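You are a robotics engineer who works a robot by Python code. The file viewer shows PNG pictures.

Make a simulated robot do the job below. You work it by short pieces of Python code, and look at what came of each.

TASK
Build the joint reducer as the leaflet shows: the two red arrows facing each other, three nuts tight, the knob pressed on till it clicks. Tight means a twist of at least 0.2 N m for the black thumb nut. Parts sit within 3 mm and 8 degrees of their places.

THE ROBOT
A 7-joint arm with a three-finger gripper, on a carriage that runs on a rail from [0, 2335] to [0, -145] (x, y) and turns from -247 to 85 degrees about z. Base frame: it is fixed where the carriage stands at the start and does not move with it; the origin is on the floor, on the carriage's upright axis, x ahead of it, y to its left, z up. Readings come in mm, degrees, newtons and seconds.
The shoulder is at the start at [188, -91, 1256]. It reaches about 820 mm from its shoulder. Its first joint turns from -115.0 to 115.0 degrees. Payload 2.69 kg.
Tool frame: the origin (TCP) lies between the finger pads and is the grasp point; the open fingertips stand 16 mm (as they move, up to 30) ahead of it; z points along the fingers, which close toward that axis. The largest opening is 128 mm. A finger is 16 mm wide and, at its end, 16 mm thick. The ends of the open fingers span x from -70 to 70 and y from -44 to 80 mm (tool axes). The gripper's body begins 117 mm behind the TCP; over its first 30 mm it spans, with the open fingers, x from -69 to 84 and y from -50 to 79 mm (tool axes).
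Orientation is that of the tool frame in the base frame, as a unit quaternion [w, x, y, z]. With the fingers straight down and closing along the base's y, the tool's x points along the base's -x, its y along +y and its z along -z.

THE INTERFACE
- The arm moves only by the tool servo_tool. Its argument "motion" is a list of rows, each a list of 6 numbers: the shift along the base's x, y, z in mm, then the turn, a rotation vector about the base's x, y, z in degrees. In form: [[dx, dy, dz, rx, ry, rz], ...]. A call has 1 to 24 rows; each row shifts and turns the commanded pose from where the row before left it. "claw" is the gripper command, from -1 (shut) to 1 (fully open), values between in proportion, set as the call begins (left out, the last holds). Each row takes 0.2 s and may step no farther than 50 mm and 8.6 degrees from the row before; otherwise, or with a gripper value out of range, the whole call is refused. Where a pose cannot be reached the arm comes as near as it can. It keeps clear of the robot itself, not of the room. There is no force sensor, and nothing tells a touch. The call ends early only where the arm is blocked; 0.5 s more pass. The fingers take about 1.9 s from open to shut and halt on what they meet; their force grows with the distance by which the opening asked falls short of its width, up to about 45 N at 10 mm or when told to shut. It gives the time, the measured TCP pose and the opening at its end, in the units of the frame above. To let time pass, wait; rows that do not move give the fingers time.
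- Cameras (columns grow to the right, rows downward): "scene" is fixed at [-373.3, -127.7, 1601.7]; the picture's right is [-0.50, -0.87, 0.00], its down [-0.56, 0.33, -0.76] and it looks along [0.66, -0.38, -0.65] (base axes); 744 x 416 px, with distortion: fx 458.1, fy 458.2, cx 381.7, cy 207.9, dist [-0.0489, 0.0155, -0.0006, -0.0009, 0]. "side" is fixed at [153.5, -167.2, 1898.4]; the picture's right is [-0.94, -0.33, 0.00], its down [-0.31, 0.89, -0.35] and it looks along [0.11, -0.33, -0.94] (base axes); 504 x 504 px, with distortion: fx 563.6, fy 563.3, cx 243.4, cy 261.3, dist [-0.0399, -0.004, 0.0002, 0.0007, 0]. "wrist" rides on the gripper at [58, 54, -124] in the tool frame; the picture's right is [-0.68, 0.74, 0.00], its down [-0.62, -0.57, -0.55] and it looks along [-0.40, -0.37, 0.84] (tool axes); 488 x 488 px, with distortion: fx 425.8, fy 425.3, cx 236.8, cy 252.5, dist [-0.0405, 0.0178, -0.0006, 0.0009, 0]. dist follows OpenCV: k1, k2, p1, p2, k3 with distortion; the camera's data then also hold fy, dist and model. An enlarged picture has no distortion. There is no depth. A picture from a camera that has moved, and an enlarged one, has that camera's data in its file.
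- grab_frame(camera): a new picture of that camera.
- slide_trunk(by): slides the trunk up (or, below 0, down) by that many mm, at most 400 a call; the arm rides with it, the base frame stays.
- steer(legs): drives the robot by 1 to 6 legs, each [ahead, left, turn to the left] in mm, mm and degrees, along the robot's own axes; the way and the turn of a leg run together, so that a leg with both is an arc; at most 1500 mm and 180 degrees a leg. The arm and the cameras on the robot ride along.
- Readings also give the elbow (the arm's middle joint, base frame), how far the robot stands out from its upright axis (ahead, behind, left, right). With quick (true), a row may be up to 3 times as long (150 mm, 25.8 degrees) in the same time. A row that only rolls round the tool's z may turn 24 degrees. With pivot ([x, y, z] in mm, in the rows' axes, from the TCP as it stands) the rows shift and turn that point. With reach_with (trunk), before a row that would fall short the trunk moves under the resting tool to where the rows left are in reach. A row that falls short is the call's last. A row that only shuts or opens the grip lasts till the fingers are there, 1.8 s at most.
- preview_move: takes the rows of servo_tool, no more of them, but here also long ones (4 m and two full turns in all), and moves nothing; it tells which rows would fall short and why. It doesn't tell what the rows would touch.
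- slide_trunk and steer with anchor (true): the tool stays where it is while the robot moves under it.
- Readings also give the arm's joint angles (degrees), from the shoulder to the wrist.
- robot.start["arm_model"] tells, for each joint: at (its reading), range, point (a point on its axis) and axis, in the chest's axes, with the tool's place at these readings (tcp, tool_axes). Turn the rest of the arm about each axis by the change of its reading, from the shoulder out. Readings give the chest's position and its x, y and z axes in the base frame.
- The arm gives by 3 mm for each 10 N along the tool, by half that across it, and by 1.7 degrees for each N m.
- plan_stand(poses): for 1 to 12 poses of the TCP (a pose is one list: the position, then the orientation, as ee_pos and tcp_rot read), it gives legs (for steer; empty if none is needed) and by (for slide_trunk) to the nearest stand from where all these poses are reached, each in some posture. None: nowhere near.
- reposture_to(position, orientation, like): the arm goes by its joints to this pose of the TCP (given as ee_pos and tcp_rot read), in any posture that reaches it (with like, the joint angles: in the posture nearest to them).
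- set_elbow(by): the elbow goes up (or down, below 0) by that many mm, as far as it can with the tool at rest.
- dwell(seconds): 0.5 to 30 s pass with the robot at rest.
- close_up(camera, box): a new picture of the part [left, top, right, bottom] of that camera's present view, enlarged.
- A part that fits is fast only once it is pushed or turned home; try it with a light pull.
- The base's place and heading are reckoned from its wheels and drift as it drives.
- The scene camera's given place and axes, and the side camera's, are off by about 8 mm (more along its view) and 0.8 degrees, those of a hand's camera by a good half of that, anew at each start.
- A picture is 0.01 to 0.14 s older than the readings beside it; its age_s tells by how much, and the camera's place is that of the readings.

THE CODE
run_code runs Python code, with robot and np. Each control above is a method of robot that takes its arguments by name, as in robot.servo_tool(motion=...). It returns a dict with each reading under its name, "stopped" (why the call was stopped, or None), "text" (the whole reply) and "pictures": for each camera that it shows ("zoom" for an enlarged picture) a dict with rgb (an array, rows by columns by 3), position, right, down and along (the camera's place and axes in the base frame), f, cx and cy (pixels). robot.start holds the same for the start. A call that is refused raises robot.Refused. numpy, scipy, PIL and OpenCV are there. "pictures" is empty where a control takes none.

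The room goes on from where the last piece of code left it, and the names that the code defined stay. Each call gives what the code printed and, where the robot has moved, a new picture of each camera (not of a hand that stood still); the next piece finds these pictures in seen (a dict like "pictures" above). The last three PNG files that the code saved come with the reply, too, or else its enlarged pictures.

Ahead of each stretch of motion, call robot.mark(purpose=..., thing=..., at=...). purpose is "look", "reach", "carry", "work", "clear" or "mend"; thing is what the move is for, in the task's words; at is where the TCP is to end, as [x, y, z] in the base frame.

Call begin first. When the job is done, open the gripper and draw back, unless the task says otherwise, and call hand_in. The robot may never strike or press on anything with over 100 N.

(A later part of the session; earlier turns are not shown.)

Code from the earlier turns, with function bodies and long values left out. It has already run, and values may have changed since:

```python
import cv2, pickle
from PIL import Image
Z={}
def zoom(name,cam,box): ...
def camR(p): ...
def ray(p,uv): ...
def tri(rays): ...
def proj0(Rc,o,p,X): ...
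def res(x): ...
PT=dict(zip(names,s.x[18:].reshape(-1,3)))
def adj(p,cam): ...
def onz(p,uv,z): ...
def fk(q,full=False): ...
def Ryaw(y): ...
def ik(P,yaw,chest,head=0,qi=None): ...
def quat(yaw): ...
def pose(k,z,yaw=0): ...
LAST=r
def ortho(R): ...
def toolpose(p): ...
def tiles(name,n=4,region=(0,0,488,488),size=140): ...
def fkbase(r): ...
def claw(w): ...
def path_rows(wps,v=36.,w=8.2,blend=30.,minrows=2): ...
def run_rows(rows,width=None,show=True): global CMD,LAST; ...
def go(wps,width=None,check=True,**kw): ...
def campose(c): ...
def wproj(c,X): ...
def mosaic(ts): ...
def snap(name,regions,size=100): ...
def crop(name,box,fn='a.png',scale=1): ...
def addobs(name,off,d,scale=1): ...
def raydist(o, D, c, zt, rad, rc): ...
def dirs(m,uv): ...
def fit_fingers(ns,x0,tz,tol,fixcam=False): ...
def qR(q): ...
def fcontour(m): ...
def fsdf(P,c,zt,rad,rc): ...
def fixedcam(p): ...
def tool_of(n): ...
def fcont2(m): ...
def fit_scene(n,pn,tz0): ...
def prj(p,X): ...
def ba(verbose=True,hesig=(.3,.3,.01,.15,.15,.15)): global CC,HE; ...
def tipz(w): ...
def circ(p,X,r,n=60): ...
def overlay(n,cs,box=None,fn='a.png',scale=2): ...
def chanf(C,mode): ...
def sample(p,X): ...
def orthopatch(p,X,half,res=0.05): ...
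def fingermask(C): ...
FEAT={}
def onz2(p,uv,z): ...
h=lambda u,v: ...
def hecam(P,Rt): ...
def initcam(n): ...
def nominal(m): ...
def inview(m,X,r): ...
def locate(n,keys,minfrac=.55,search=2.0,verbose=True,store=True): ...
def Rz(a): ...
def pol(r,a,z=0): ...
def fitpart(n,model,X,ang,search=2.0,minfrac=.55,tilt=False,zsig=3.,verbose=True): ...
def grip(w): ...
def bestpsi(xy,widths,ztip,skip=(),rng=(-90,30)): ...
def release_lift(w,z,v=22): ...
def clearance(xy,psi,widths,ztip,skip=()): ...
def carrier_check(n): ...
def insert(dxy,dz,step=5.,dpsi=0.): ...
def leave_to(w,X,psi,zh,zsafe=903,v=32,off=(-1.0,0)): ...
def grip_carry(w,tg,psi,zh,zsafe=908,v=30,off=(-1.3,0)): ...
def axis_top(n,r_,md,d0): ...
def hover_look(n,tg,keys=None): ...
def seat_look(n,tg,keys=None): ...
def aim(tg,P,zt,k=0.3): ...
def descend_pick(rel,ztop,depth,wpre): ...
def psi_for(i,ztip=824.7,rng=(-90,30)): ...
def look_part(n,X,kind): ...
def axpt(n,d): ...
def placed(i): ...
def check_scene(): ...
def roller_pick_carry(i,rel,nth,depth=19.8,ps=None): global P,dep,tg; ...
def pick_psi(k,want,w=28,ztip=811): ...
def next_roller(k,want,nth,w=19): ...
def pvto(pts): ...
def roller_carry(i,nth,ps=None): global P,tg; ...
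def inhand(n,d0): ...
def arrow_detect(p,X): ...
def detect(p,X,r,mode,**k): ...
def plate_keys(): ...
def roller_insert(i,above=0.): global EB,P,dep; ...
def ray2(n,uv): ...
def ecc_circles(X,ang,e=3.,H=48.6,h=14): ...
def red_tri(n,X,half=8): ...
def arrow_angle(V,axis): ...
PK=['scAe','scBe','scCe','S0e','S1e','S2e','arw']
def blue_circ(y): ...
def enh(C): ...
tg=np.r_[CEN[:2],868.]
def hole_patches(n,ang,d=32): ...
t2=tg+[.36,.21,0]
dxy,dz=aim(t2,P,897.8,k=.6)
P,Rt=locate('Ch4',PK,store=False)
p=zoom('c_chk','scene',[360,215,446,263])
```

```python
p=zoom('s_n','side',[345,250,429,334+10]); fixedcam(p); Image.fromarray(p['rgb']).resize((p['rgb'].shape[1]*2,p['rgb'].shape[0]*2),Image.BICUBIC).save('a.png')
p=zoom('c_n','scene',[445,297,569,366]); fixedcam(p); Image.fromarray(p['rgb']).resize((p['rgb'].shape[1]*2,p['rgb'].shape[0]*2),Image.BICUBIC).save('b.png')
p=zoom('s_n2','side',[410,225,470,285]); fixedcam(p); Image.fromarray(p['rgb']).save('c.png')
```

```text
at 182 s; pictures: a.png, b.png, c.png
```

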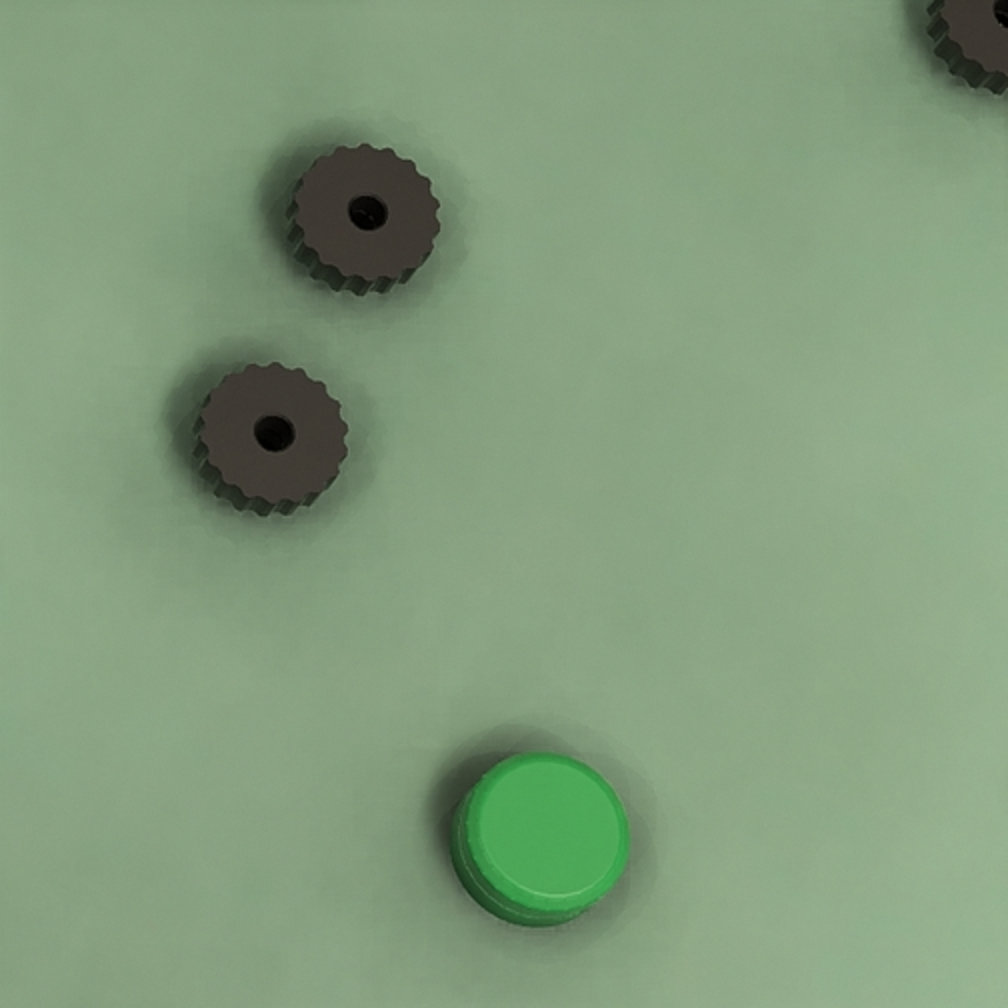

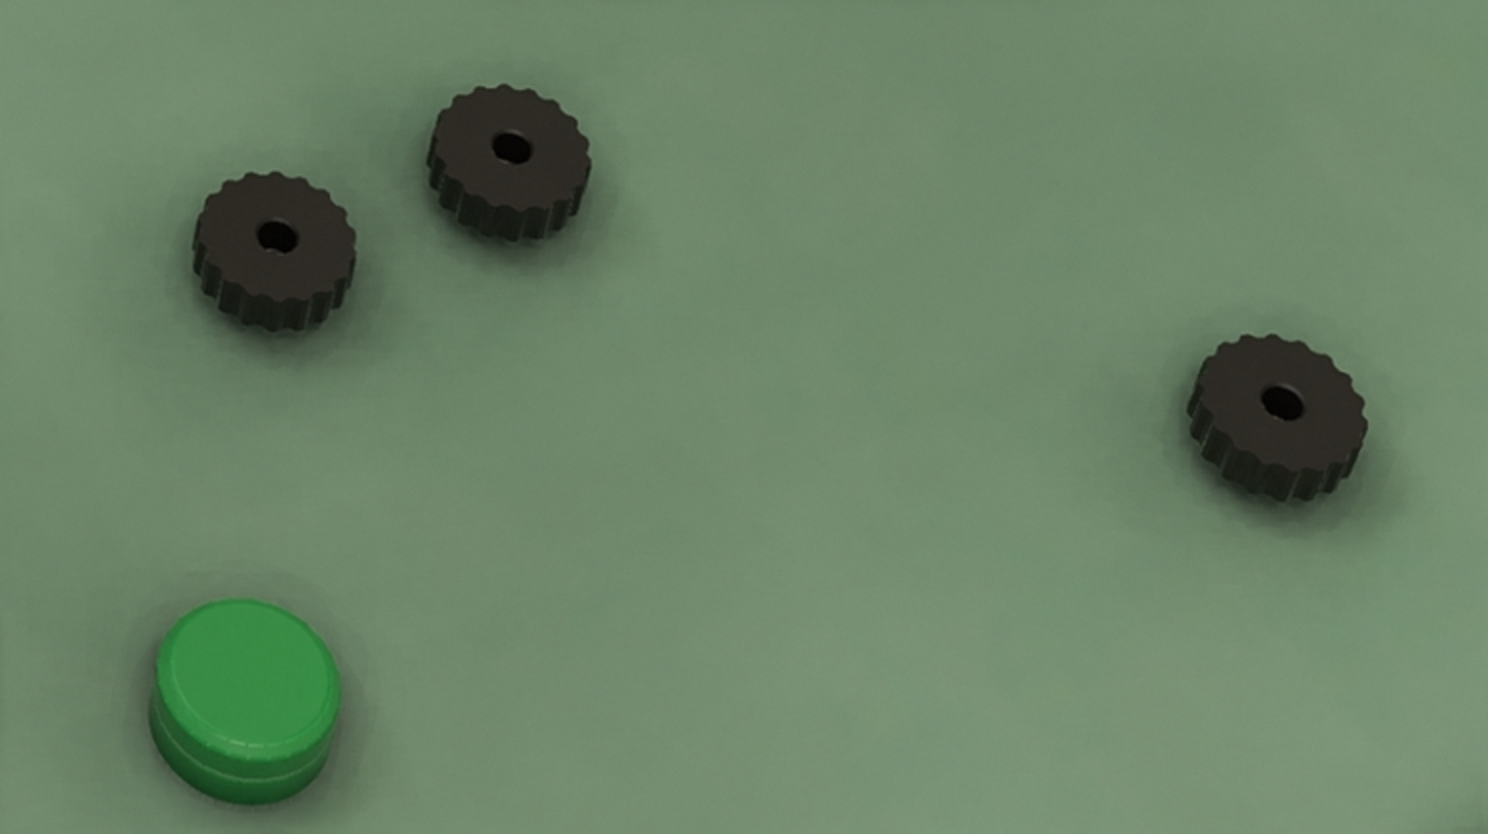

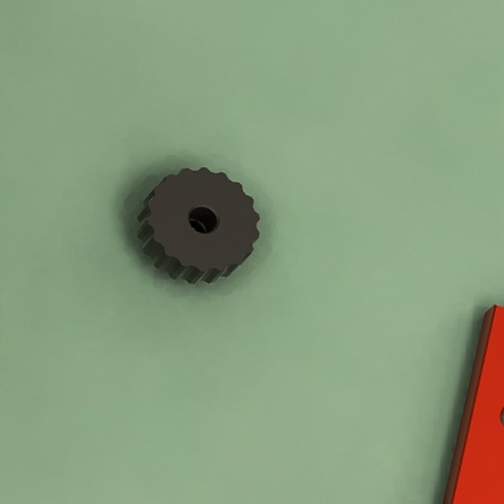

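```python
for k,a,b in (('n0',('s_n',h(367.5,212)),h(511,146.5)),('n1',('s_n',h(274,433)),h(277.5,235.5)),('n2',('s_n2',(203,219.5)),h(1282,401.5)),('knob',('s_n',h(548,826)),h(248,672))):
    X,e=tri([ray2(*a),ray2('c_n',b)]); PT[k]=X; print(k,X,np.round(e,2))
X=PT['n1']; K=PT['knob']
overlay('c_n',[(X,15),(X-[0,0,10],15),(X-[0,0,14],7)],box=(70,60,210,200),fn='a.png',scale=6)
overlay('c_n',[(K,13),(K-[0,0,2],16),(K-[0,0,15],16)],box=(55,280,195,417),fn='b.png',scale=6)
r=robot.close_up(camera='side',box=[372,124,402,144]); Image.fromarray(r['pictures']['zoom']['rgb']).save('c.png')
```

```text
n0 [  27.43 -603.41  815.29] [0.25 0.25]
n1 [  32.84 -555.54  815.17] [0.05 0.05]
n2 [ -78.92 -683.19  815.1 ] [0.25 0.25]
knob [ -33.48 -498.86  815.46] [0.35 0.35]
at 182 s; pictures: a.png, b.png, c.png
```

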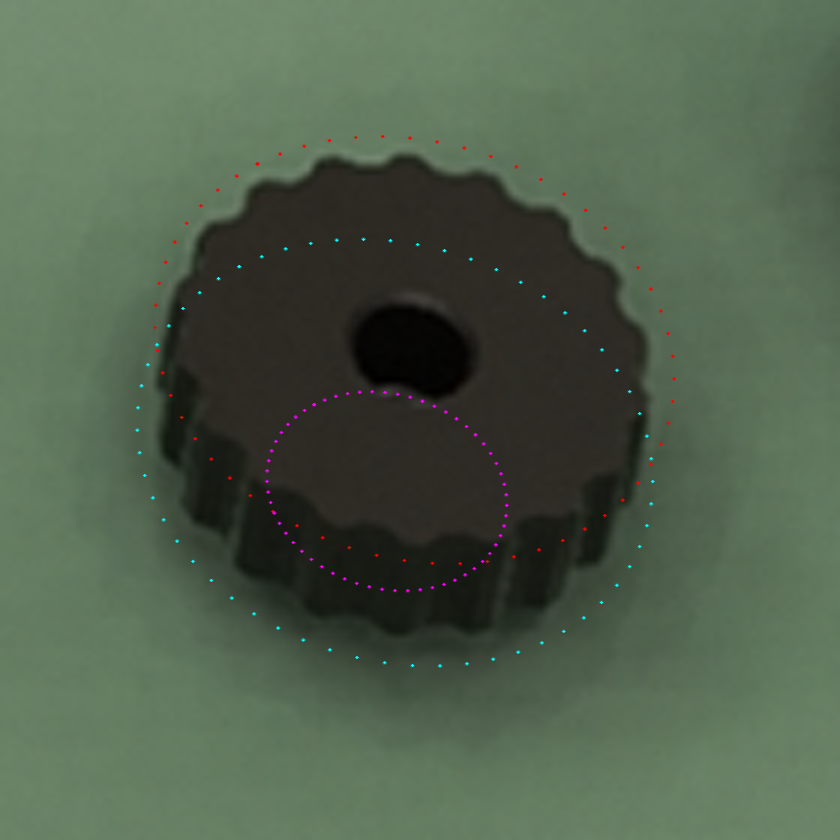

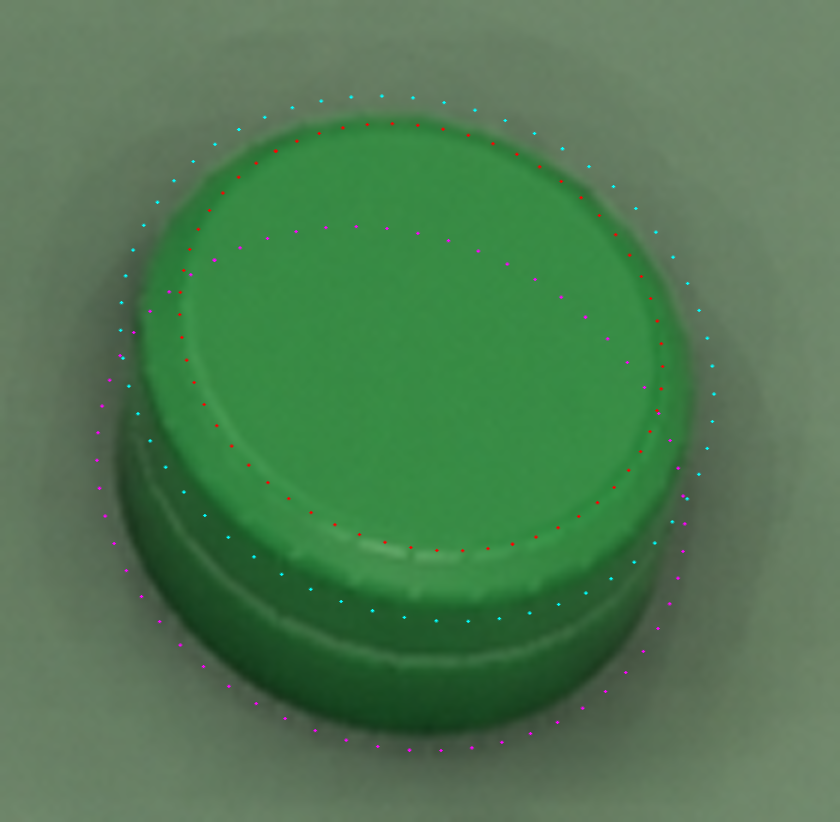

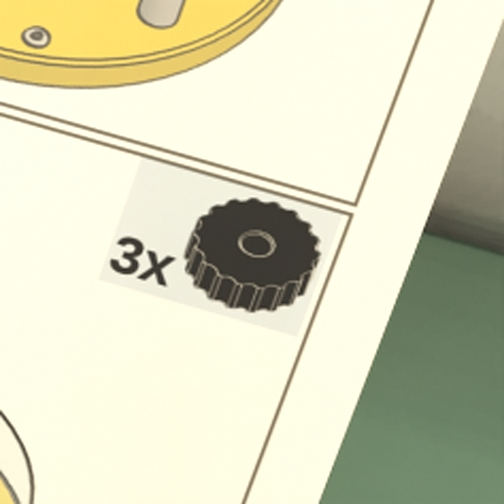

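```python
for k in ('S0','S1','S2'): PT[k+'t']=np.r_[PT[k+'e'][:2],858.95]; FEAT[k+'t']=(1.9,'any')
for n in ('Ch2','Ch4','Bh3','Eh4'):
    for k in ('S0t','S2t'):
        d=detect(Z[n],PT[k],1.9,'any',search=1.,rtol=.3); print(n,k,d and (d['X']-PT[k],round(d['r'],2),round(d['frac'],2)))
robot.mark(purpose='reach',thing='first black thumb nut',at=[33,-555.5,835])
leave_to(43,PT['n1'],20,858,zsafe=905,off=(-1,.8),v=38)
m=snap('N1h',[(160,100,330,270)],size=100); P,Rt=initcam('N1h')
d=detect(m,PT['n1'],3.6,'lum',search=4,rtol=.5,thr=10); print(P,d['X'],d['X']-P,d['r'],d['frac'])
overlay('N1h',[(d['X'],d['r']),(d['X'],13.75),(d['X']-[0,0,9],13.75)],scale=2); check_scene()
```

```text
Ch2 S0t (array([ 0.01, -0.12,  0.  ]), np.float64(2.0), 1.0)
Ch2 S2t (array([-0.14, -0.06,  0.  ]), np.float64(1.99), 1.0)
Ch4 S0t (array([ 0.02, -0.12,  0.  ]), np.float64(2.0), 1.0)
Ch4 S2t (array([-0.13, -0.08,  0.  ]), np.float64(1.99), 1.0)
Bh3 S0t (array([ 0.02, -0.14,  0.  ]), np.float64(1.99), 1.0)
Bh3 S2t (array([-0.13, -0.08,  0.  ]), np.float64(1.99), 0.98)
Eh4 S0t (array([-0.02, -0.13,  0.  ]), np.float64(2.0), 1.0)
Eh4 S2t (array([-0.12, -0.07,  0.  ]), np.float64(1.98), 0.96)
t 185.9 cmd [  31.84 -554.74  858.     20.  ] err [-0.94 -0.56 -2.2 ] [-0.09 -0.13  0.28] w 42.3 q [  10.   82.   41.  118.   -6.   25. -144.] stop None
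[  31.13 -554.91  856.32] [  32.31 -555.38  815.17] [  1.19  -0.46 -41.15] 3.309676364330398 1.0
at 186 s; pictures: scene, wrist, side, a.png, b.png
```

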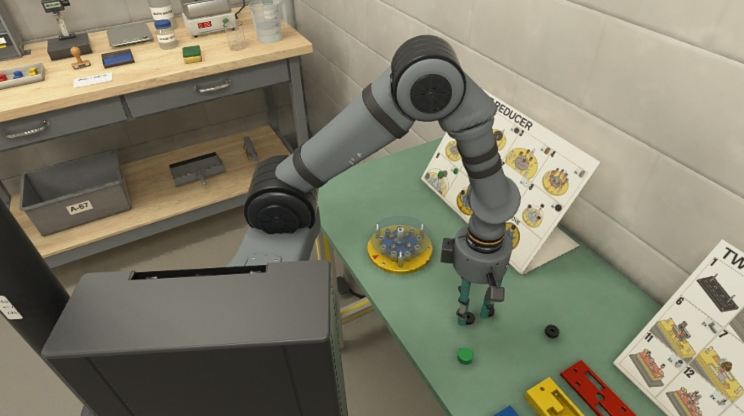

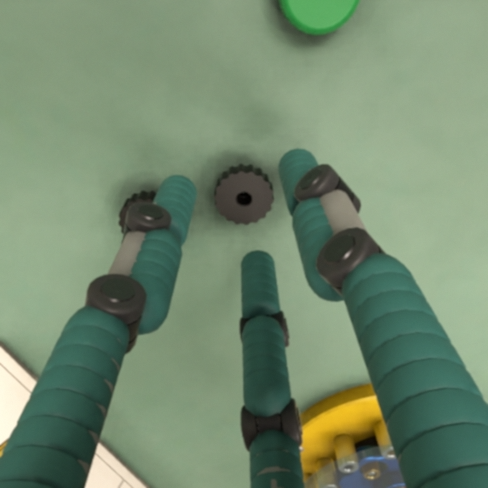

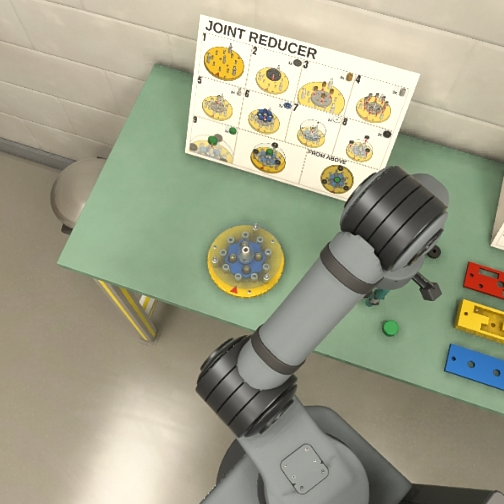

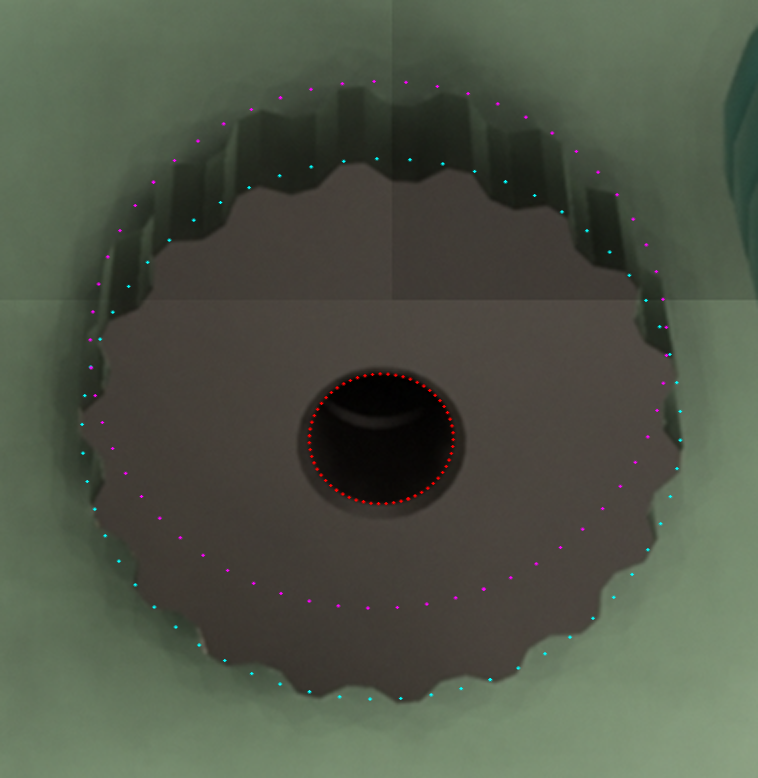

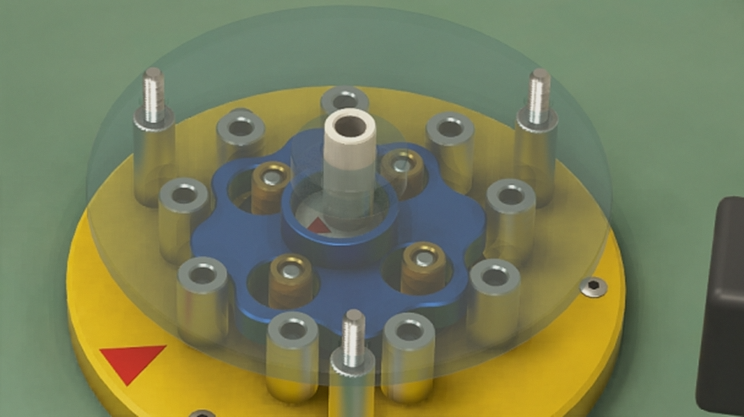

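```python
for k in ('S0','S1','S2'): PT[k+'t'][2]=859.2; FEAT[k+'t']=(2.0,'any')
PK=['scAe','scBe','scCe','S0e','S1e','S2e','S0t','S1t','S2t','arw']
rel=d['X']-P+[0.1,0,0]
dep=descend_pick(rel,815.2,20.8,43)
tg=PT['S2t']; EB=np.array([1.7,-1.2,-0.9])
robot.mark(purpose='carry',thing='first black thumb nut onto its stud',at=[227,-509,890])
r=grip_carry(22,tg,68,900.5,zsafe=915,off=-EB[:2],v=32)
def nut_look(n,keys=None,d0=None):
    m=snap(n,[(0,0,488,400)],size=125); P,Rt=locate(n,keys or [k for k in PK if k[:2]!=STUD],store=False)
    return P,Rt
STUD='S2'; P,Rt=nut_look('N1a'); print(tg-P)
d=detect(Z['N1a'],axpt('N1a',dep+.6),3.3,'lum',search=2,rtol=.1,thr=10); print(d['X']-axpt('N1a',dep+.6),d['r'],d['frac'])
crop('N1a',(950,800,1650,1500),'a.png',1.3)
```

```text
t 187.3 cmd [  32.86 -555.11  836.23   20.  ] err [ 1.24 -0.99 -1.23] [-0.09 -0.13  0.15] w 42.3 q [  10.   82.   45.  117.   -5.   21. -143.] stop None
top ahead of TCP by 19.8
t 191.0 cmd [ 225.3  -507.74  900.5    68.  ] err [ 0.4  -1.26 -2.  ] [-0.06  0.1  -0.02] w 26.5 q [ -10.   72.   30.  126.   -7.   28. -161.] stop None
N1a feat {'scAe': 0.6, 'scBe': 0.6, 'S1t': 0.1} 
  tool [ 225.39 -508.05  898.91] -cmd [ 0.09 -0.31 -1.59] rot [0.03 0.05 0.08] dev from reading [-0.31  0.55  0.35  0.02 -0.03 -0.03]
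[  1.61  -0.89 -39.71]
[0.54 0.44 0.  ] 3.527263711059907 0.4166666666666667
at 191 s; pictures: scene, wrist, side, a.png
```

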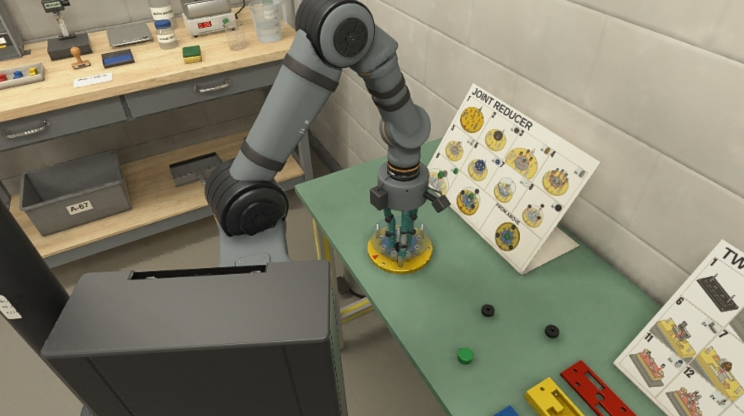

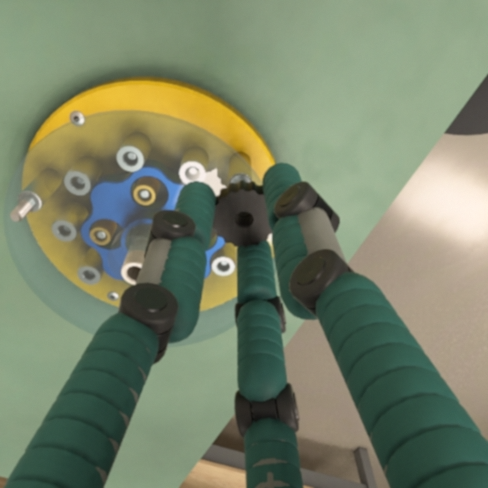

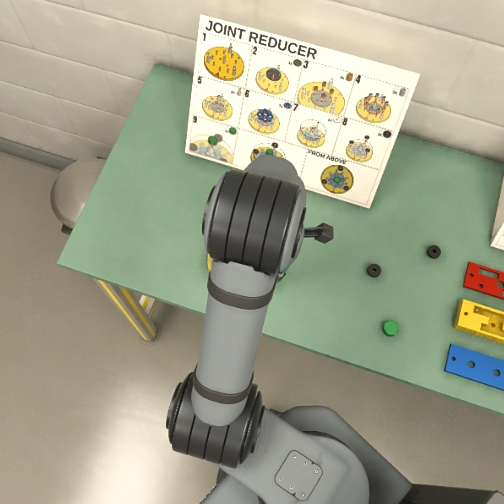

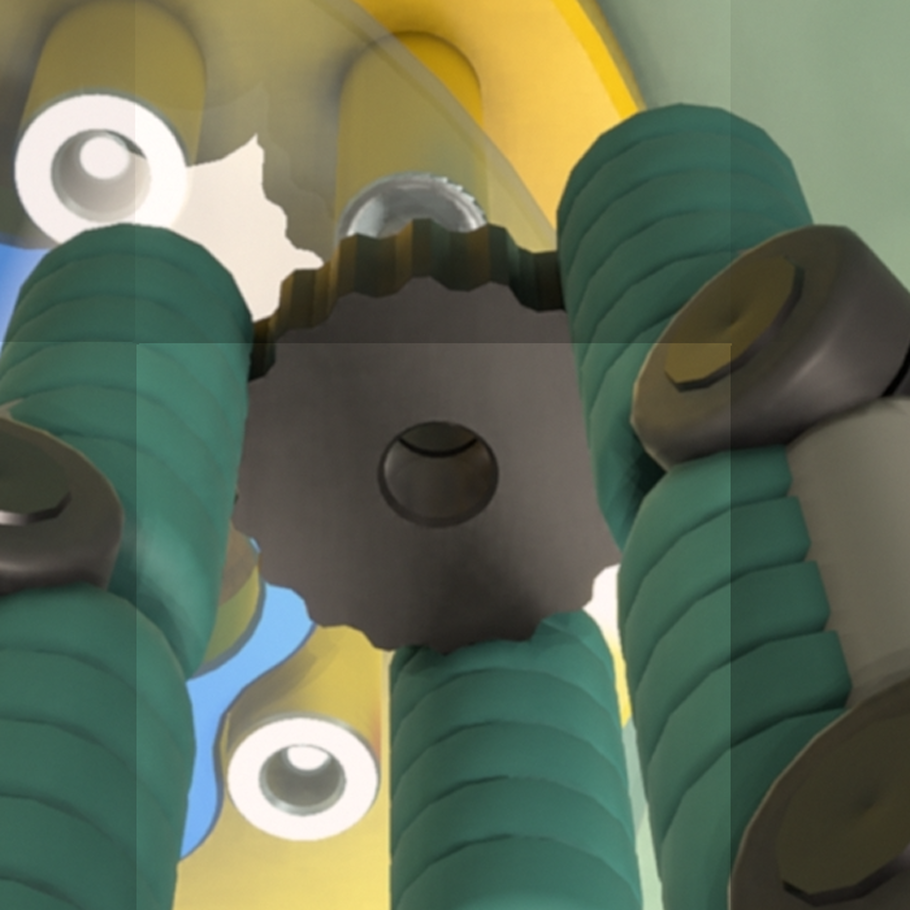

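```python
dep=19.5
dxy,dz=aim(tg,P,0,k=.7); run_rows([[float(dxy[0]),float(dxy[1]),-2.,0,0,0],[0,0,-1.,0,0,0]])
P,Rt=nut_look('N1b',keys=[k for k in PK if k!='S2t']); print(tg-P)
overlay('N1b',[(PT['S2e'],6),(PT['S2e']*[1,1,0]+[0,0,812.3],6),(axpt('N1b',dep),3.9)],box=(1000,750,1600,1350),scale=1.5)
```

```text
t 191.8 cmd [ 226.43 -508.36  897.5    68.  ] err [-0.33 -0.64 -0.3 ] [-0.06  0.1  -0.02] w 26.5 q [ -10.   71.   31.  126.   -7.   27. -161.] stop None
N1b feat {'scAe': 0.9, 'scBe': 0.3, 'S1t': 0.8} 
  tool [ 226.68 -508.91  896.59] -cmd [ 0.25 -0.56 -0.91] rot [0.11 0.2  0.  ] dev from reading [ 0.44 -0.74 -0.04 -0.01 -0.05 -0.03]
[  0.32  -0.02 -37.39]
at 192 s; pictures: scene, wrist, side, a.png
```

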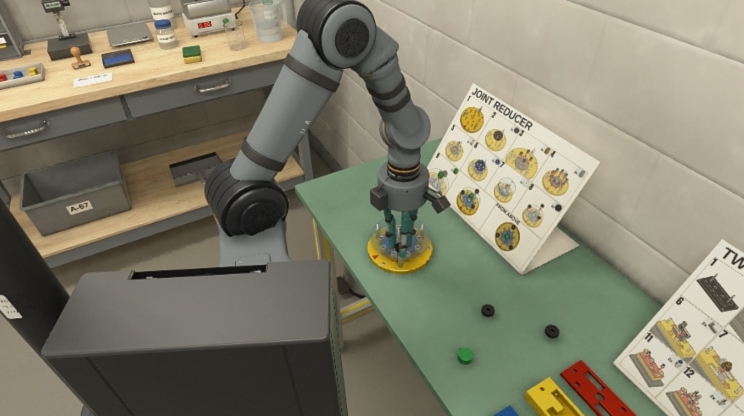

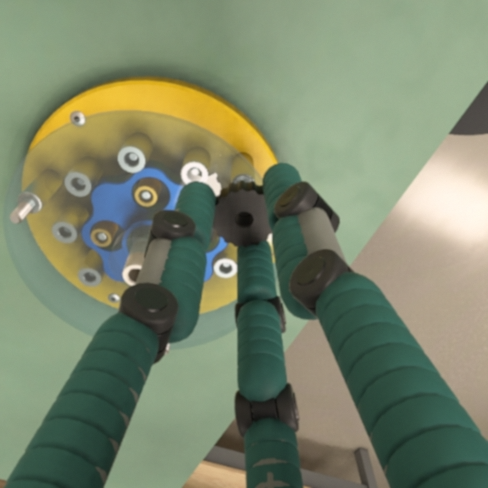

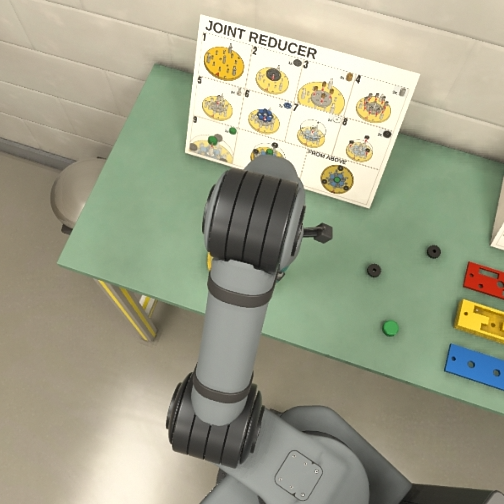

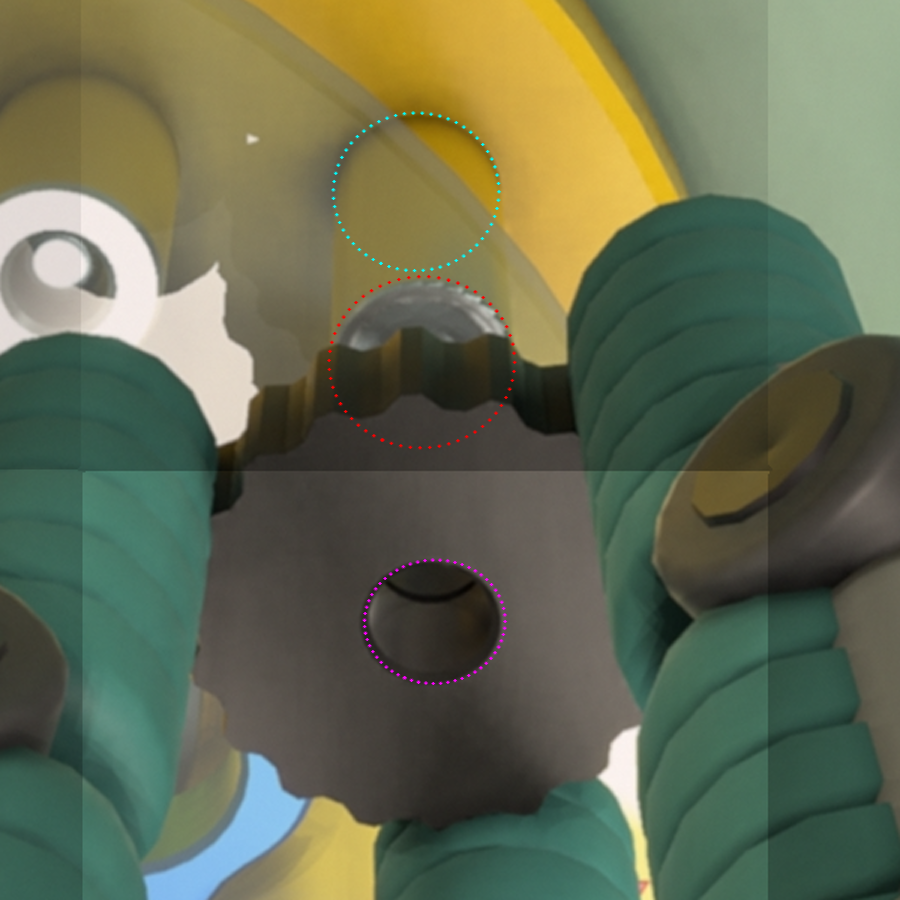

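```python
def nut_state(n):
    m=Z[n]; P,Rt=tool_of(n); best=None
    for md in ('any','lum'):
        d=detect(m,axpt(n,dep),3.9,md,search=1.8,rtol=.1,thr=8)
        if d and (best is None or d['frac']>best['frac']): best=d
    d=best; uv=prj(m,d['X']); ds=np.arange(dep-6,dep+6,.02); Q=prj(m,P+ds[:,None]*Rt[:,2]); j=np.argmin(abs(Q[:,1]-uv[1])); off=(uv[0]-Q[j,0])/12.2
    print('nut depth %.2f side %.2f r %.2f frac %.2f  top z %.2f'%(ds[j],off,d['r'],d['frac'],P[2]-ds[j])); return ds[j]
print(nut_state('N1b'))
robot.mark(purpose='work',thing='first black thumb nut: screw it on',at=[227,-509,882])
run_rows([[.3,-.05,-1.5,0,0,0],[0,0,-2.5,0,0,0],[0,0,-2.5,0,0,0],[0,0,-1.5,0,0,0]])
P,Rt=nut_look('N1c',keys=[k for k in PK if k!='S2t']); print(tg-P); nut_state('N1c')
crop('N1c',(1000,750,1600,1350),'a.png',1.5); check_scene()
```

```text
nut depth 19.38 side -0.24 r 3.86 frac 1.00  top z 877.21
19.379999999999875
t 193.0 cmd [ 226.73 -508.41  889.5    68.  ] err [ 0.47 -1.29 -2.9 ] [-0.06  0.1  -0.02] w 26.5 q [ -11.   72.   32.  126.   -7.   25. -160.] stop None
N1c feat {'scAe': 0.4, 'scBe': 0.2, 'S0t': 0.2, 'S1t': 0.0} 
  tool [ 227.2  -508.73  888.25] -cmd [ 0.47 -0.32 -1.25] rot [ 0.01  0.08 -0.  ] dev from reading [ 0.06 -0.28  1.21 -0.01 -0.03 -0.01]
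[ -0.2   -0.21 -29.05]
nut depth 19.36 side -0.24 r 3.86 frac 0.94  top z 868.89
at 193 s; pictures: scene, wrist, side, a.png, b.png
```

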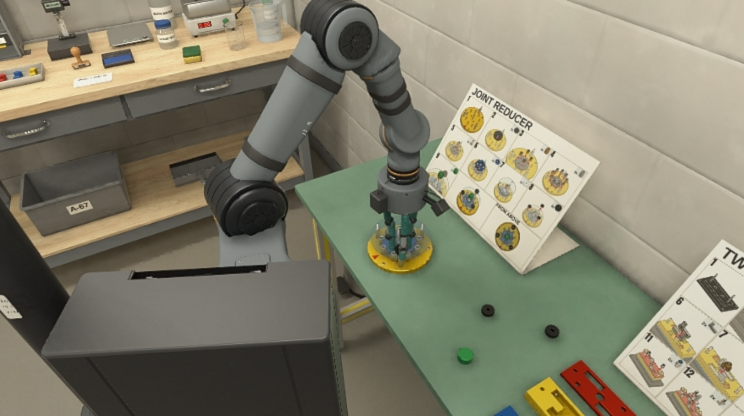

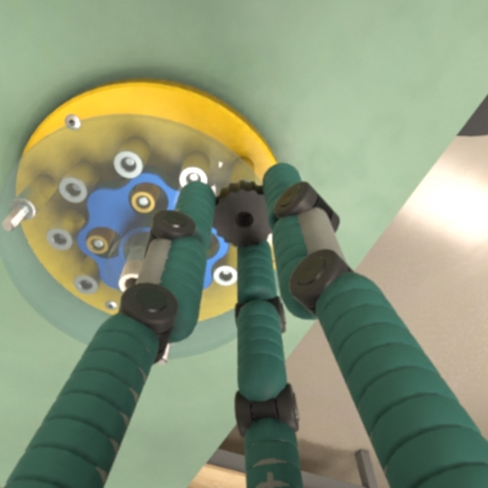

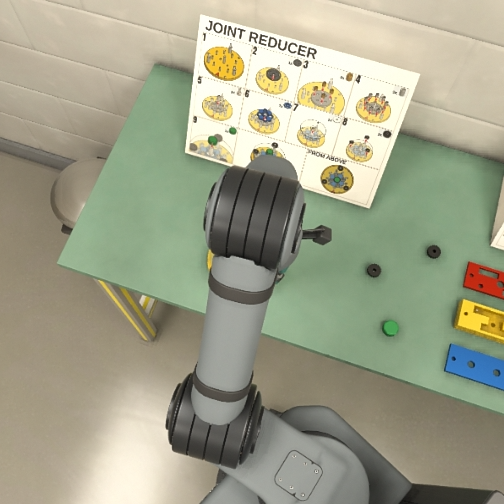

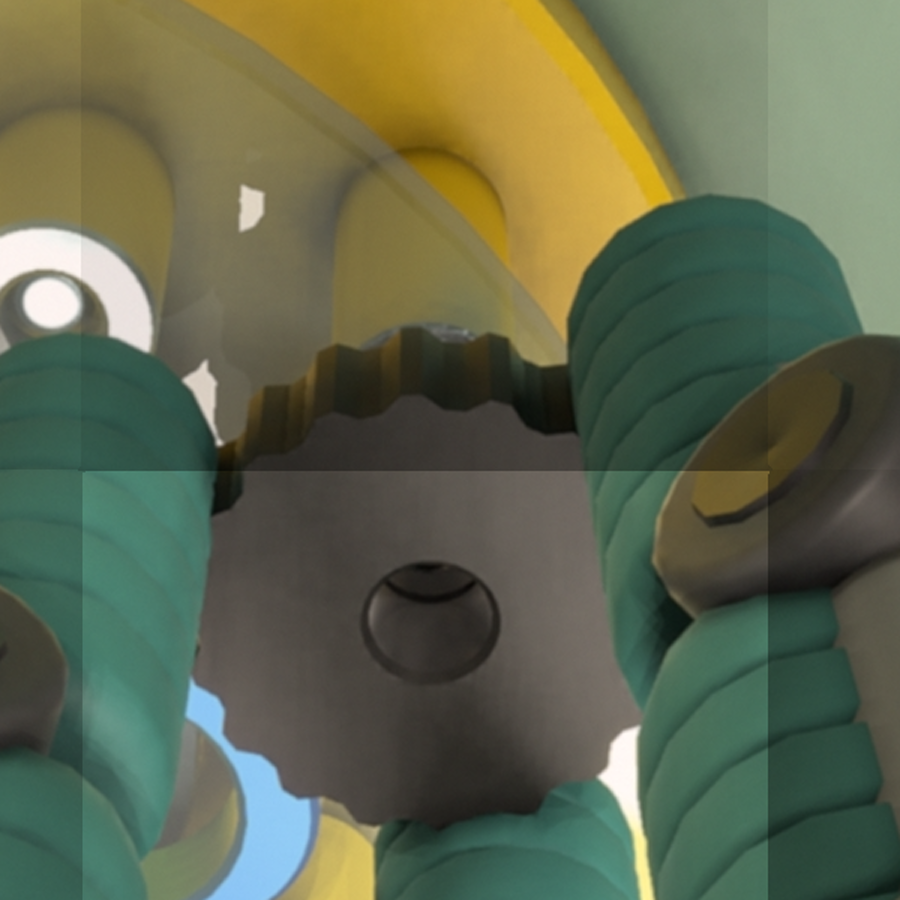

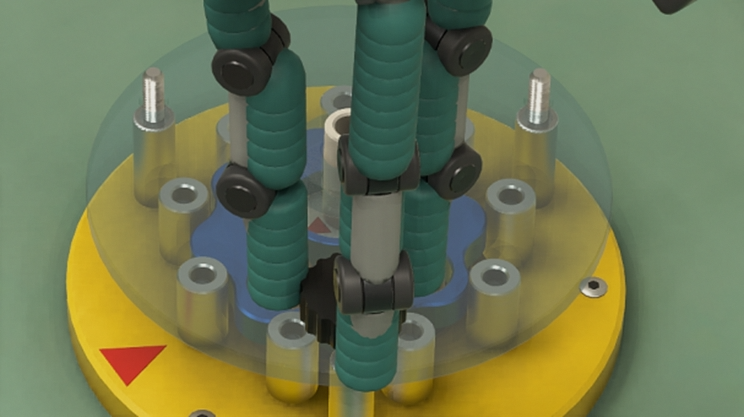

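```python
run_rows([[0,0,-1.5,0,0,0],[0,0,-2.,0,0,0],[0,0,-2.,0,0,0],[0,0,-1.,0,0,0]])
P,Rt=nut_look('N1d',keys=[k for k in PK if k!='S2t']); print(tg-P); nut_state('N1d')
crop('N1d',(1000,750,1600,1350),'a.png',1.5)
```

```text
t 193.9 cmd [ 226.73 -508.41  883.     68.  ] err [-0.33  0.01  3.8 ] [-0.13  0.19 -0.02] w 26.5 q [ -10.   72.   33.  126.   -7.   25. -160.] stop None
N1d feat {'scAe': 0.6, 'scBe': 0.1, 'S0t': 0.2, 'S1t': 0.0} 
  tool [ 226.84 -508.93  887.1 ] -cmd [ 0.1  -0.53  4.1 ] rot [0.01 0.05 0.04] dev from reading [ 0.27 -0.88  0.38 -0.02 -0.02 -0.02]
[  0.17  -0.   -27.9 ]
nut depth 19.60 side -0.17 r 3.85 frac 0.88  top z 867.50
at 194 s; pictures: scene, wrist, side, a.png
```

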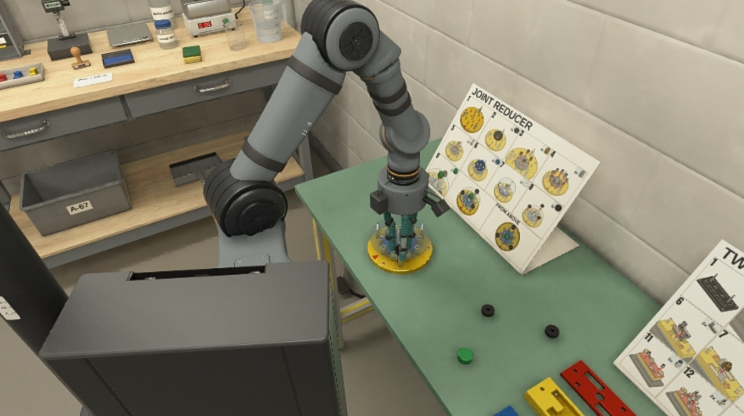

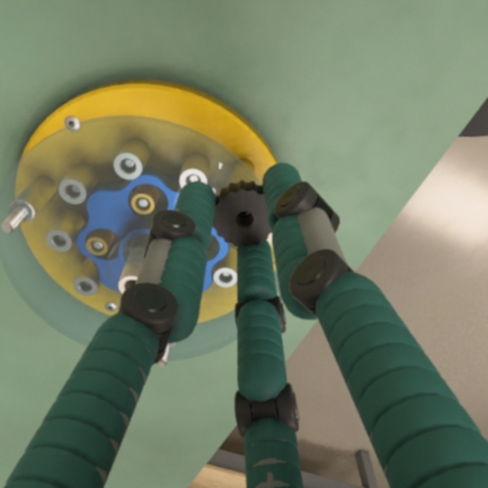

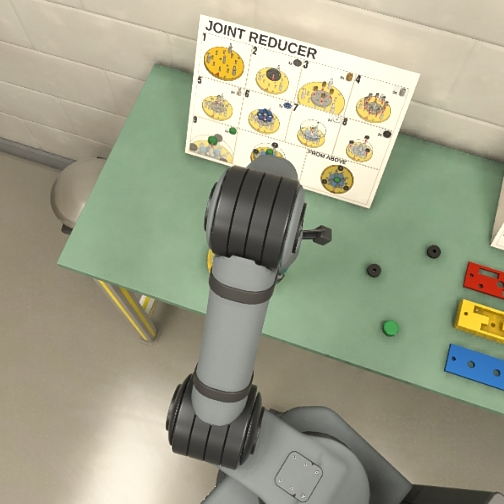

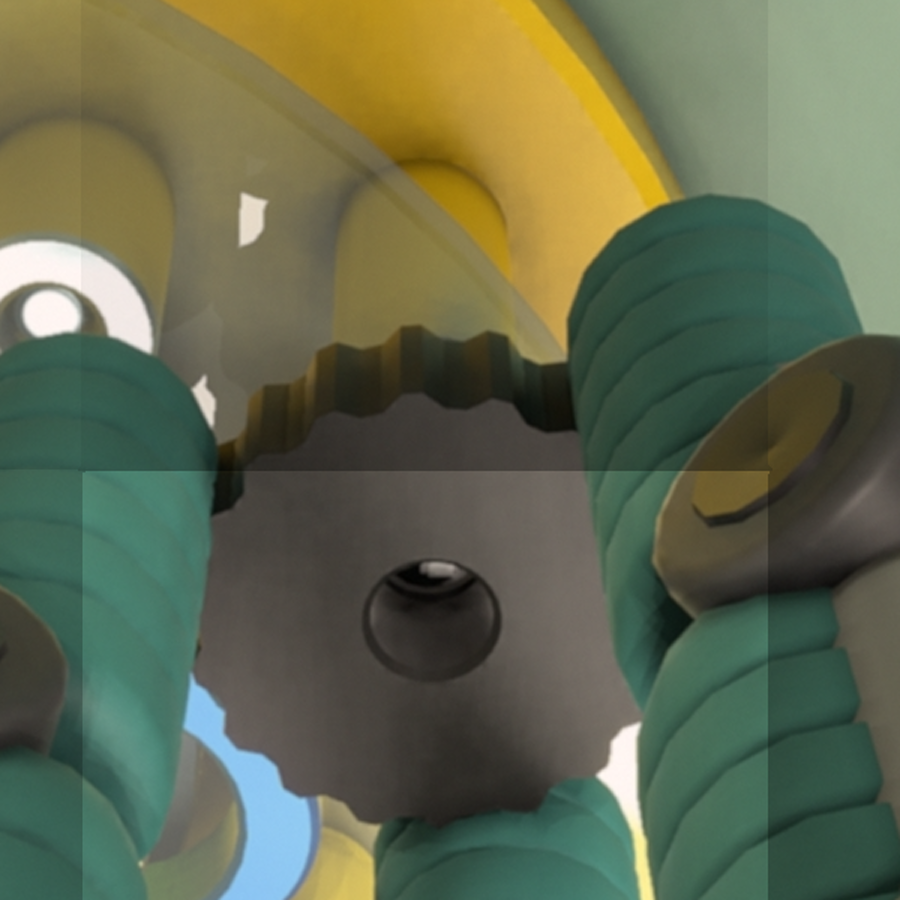

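```python
def roll_rows(total,step=22.):
    n=int(np.ceil(abs(total)/step))+1; w=np.ones(n); w[0]=w[-1]=.5; w=w/w.sum()*total
    return [[0.,0.,0.,0.,0.,float(a)] for a in w]
rows=[[0,0,2.5,0,0,0]]+roll_rows(-160); print(robot.preview_move(motion=rows)['text'])
run_rows(rows)
P,Rt=nut_look('N1e',keys=[k for k in PK if k!='S2t']); print(tg-P); nut_state('N1e')
crop('N1e',(1000,750,1600,1350),'a.png',1.5); print(LAST['text'])
```

```text
every row is in reach
t 196.4 cmd [ 226.73 -508.41  885.5   -92.  ] err [-0.33 -0.09  0.8 ] [0.24 0.08 0.06] w 26.5 q [-21.  84.  36. 117.  -8.  32.  -3.] stop None
N1e feat {'scBe': 0.9, 'scCe': 0.7, 'S0t': 0.4, 'S1t': 0.7, 'arw': 0.6} 
  tool [ 227.07 -508.93  886.51] -cmd [ 0.33 -0.52  1.01] rot [ 0.17 -0.05  0.15] dev from reading [ 1.01 -0.02  0.42  0.02  0.02 -0.01]
[ -0.06  -0.01 -27.31]
nut depth 19.56 side -0.14 r 3.87 frac 0.67  top z 866.95
time: 196.4
ee_pos: [226.4, -508.5, 886.3]
tcp_rot: [-0.002, 0.719, 0.695, 0.001]
gripper_width: 26.5
joint angles: [-21.4, 83.7, 35.8, 117.1, -8.2, 31.6, -3.3]
elbow: [220.5, -369.2, 1357.9]
joints allow a turn about the tool's z of: [170.0, -170.0]
trunk travel left (down, up): [-763.0, 227.0]
robot x, y, heading: [-0.9, -142.3, -25.2]
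stands out: [427.0, 1245.0, 2488.0, 303.0]
chest position: [-0.4, -140.5, 1145.0]
chest axes: [[0.9066, -0.4221, 0.0006], [0.4221, 0.9066, -0.0005], [-0.0003, 0.0008, 1.0]]
at 196 s; pictures: scene, wrist, side, a.png
```

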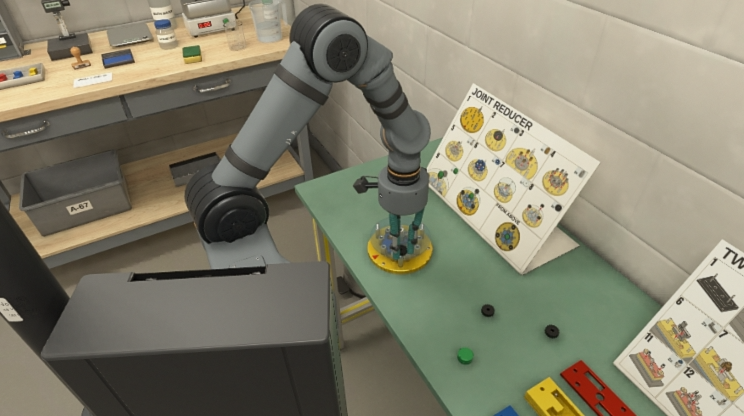

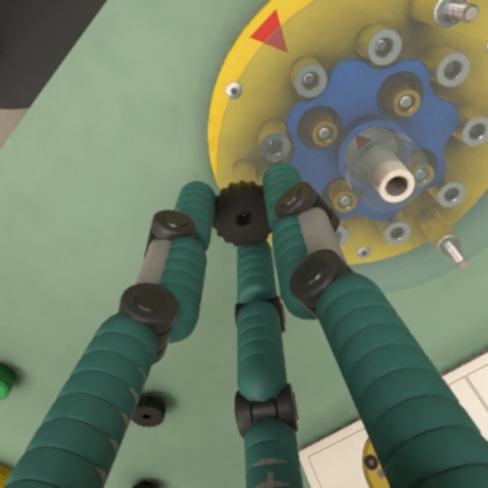

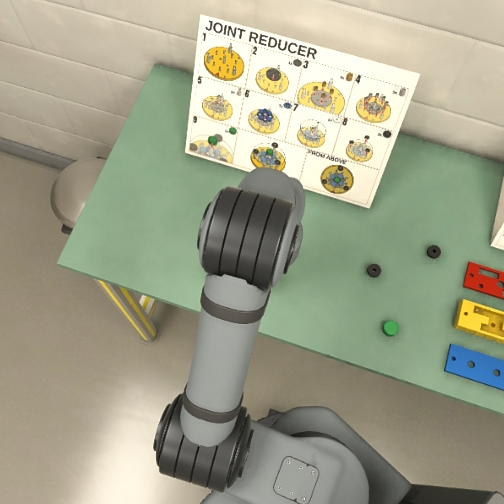

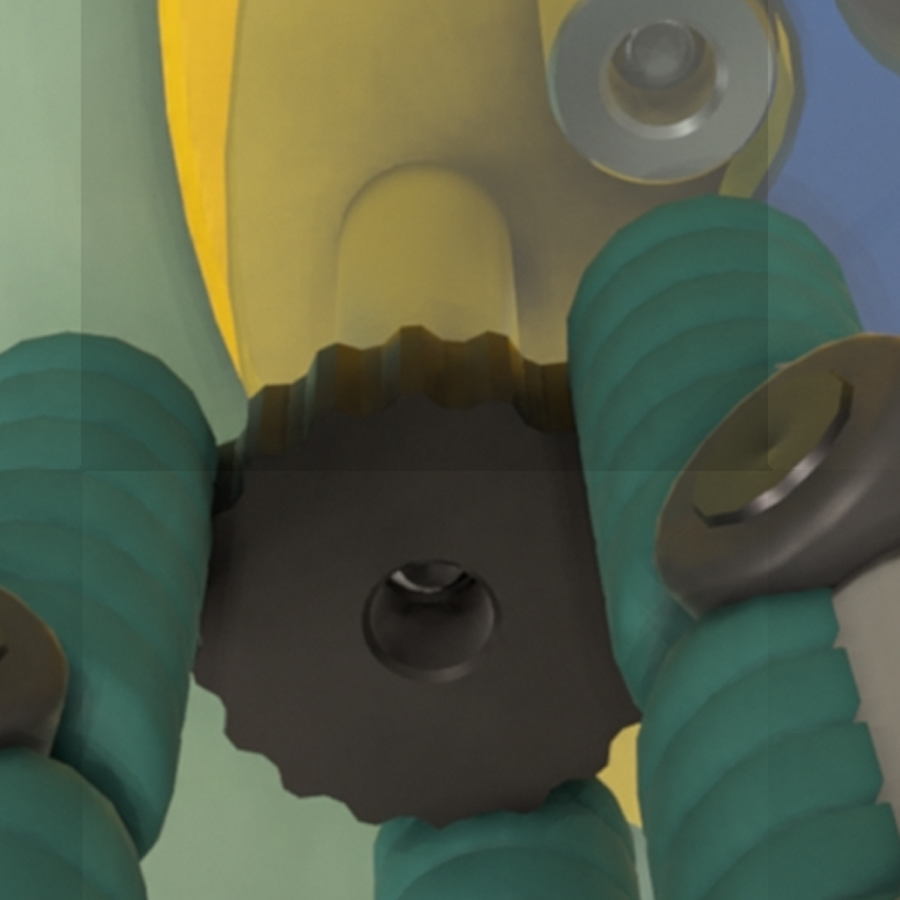

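```python
run_rows(roll_rows(-165))
P,Rt=nut_look('N1f',keys=[k for k in PK if k!='S2t']); print(tg-P); nut_state('N1f')
crop('N1f',(1000,750,1600,1350),'a.png',1.5)
```

```text
t 198.5 cmd [ 226.73 -508.41  885.5  -257.  ] err [0.47 0.01 1.1 ] [ 0.32  0.04 -0.25] w 26.5 q [-28.  91.  38. 112.  -9.  35. 161.] stop None
N1f feat {'scAe': 0.9, 'scBe': 0.4, 'S1e': 0.6, 'S0t': 0.3} 
  tool [ 226.89 -508.97  886.24] -cmd [ 0.15 -0.56  0.74] rot [ 0.11  0.07 -0.15] dev from reading [ 0.11  0.14  0.22  0.01 -0.04  0.02]
[  0.12   0.03 -27.04]
nut depth 19.26 side -0.16 r 3.83 frac 0.96  top z 866.98
at 199 s; pictures: scene, wrist, side, a.png
```

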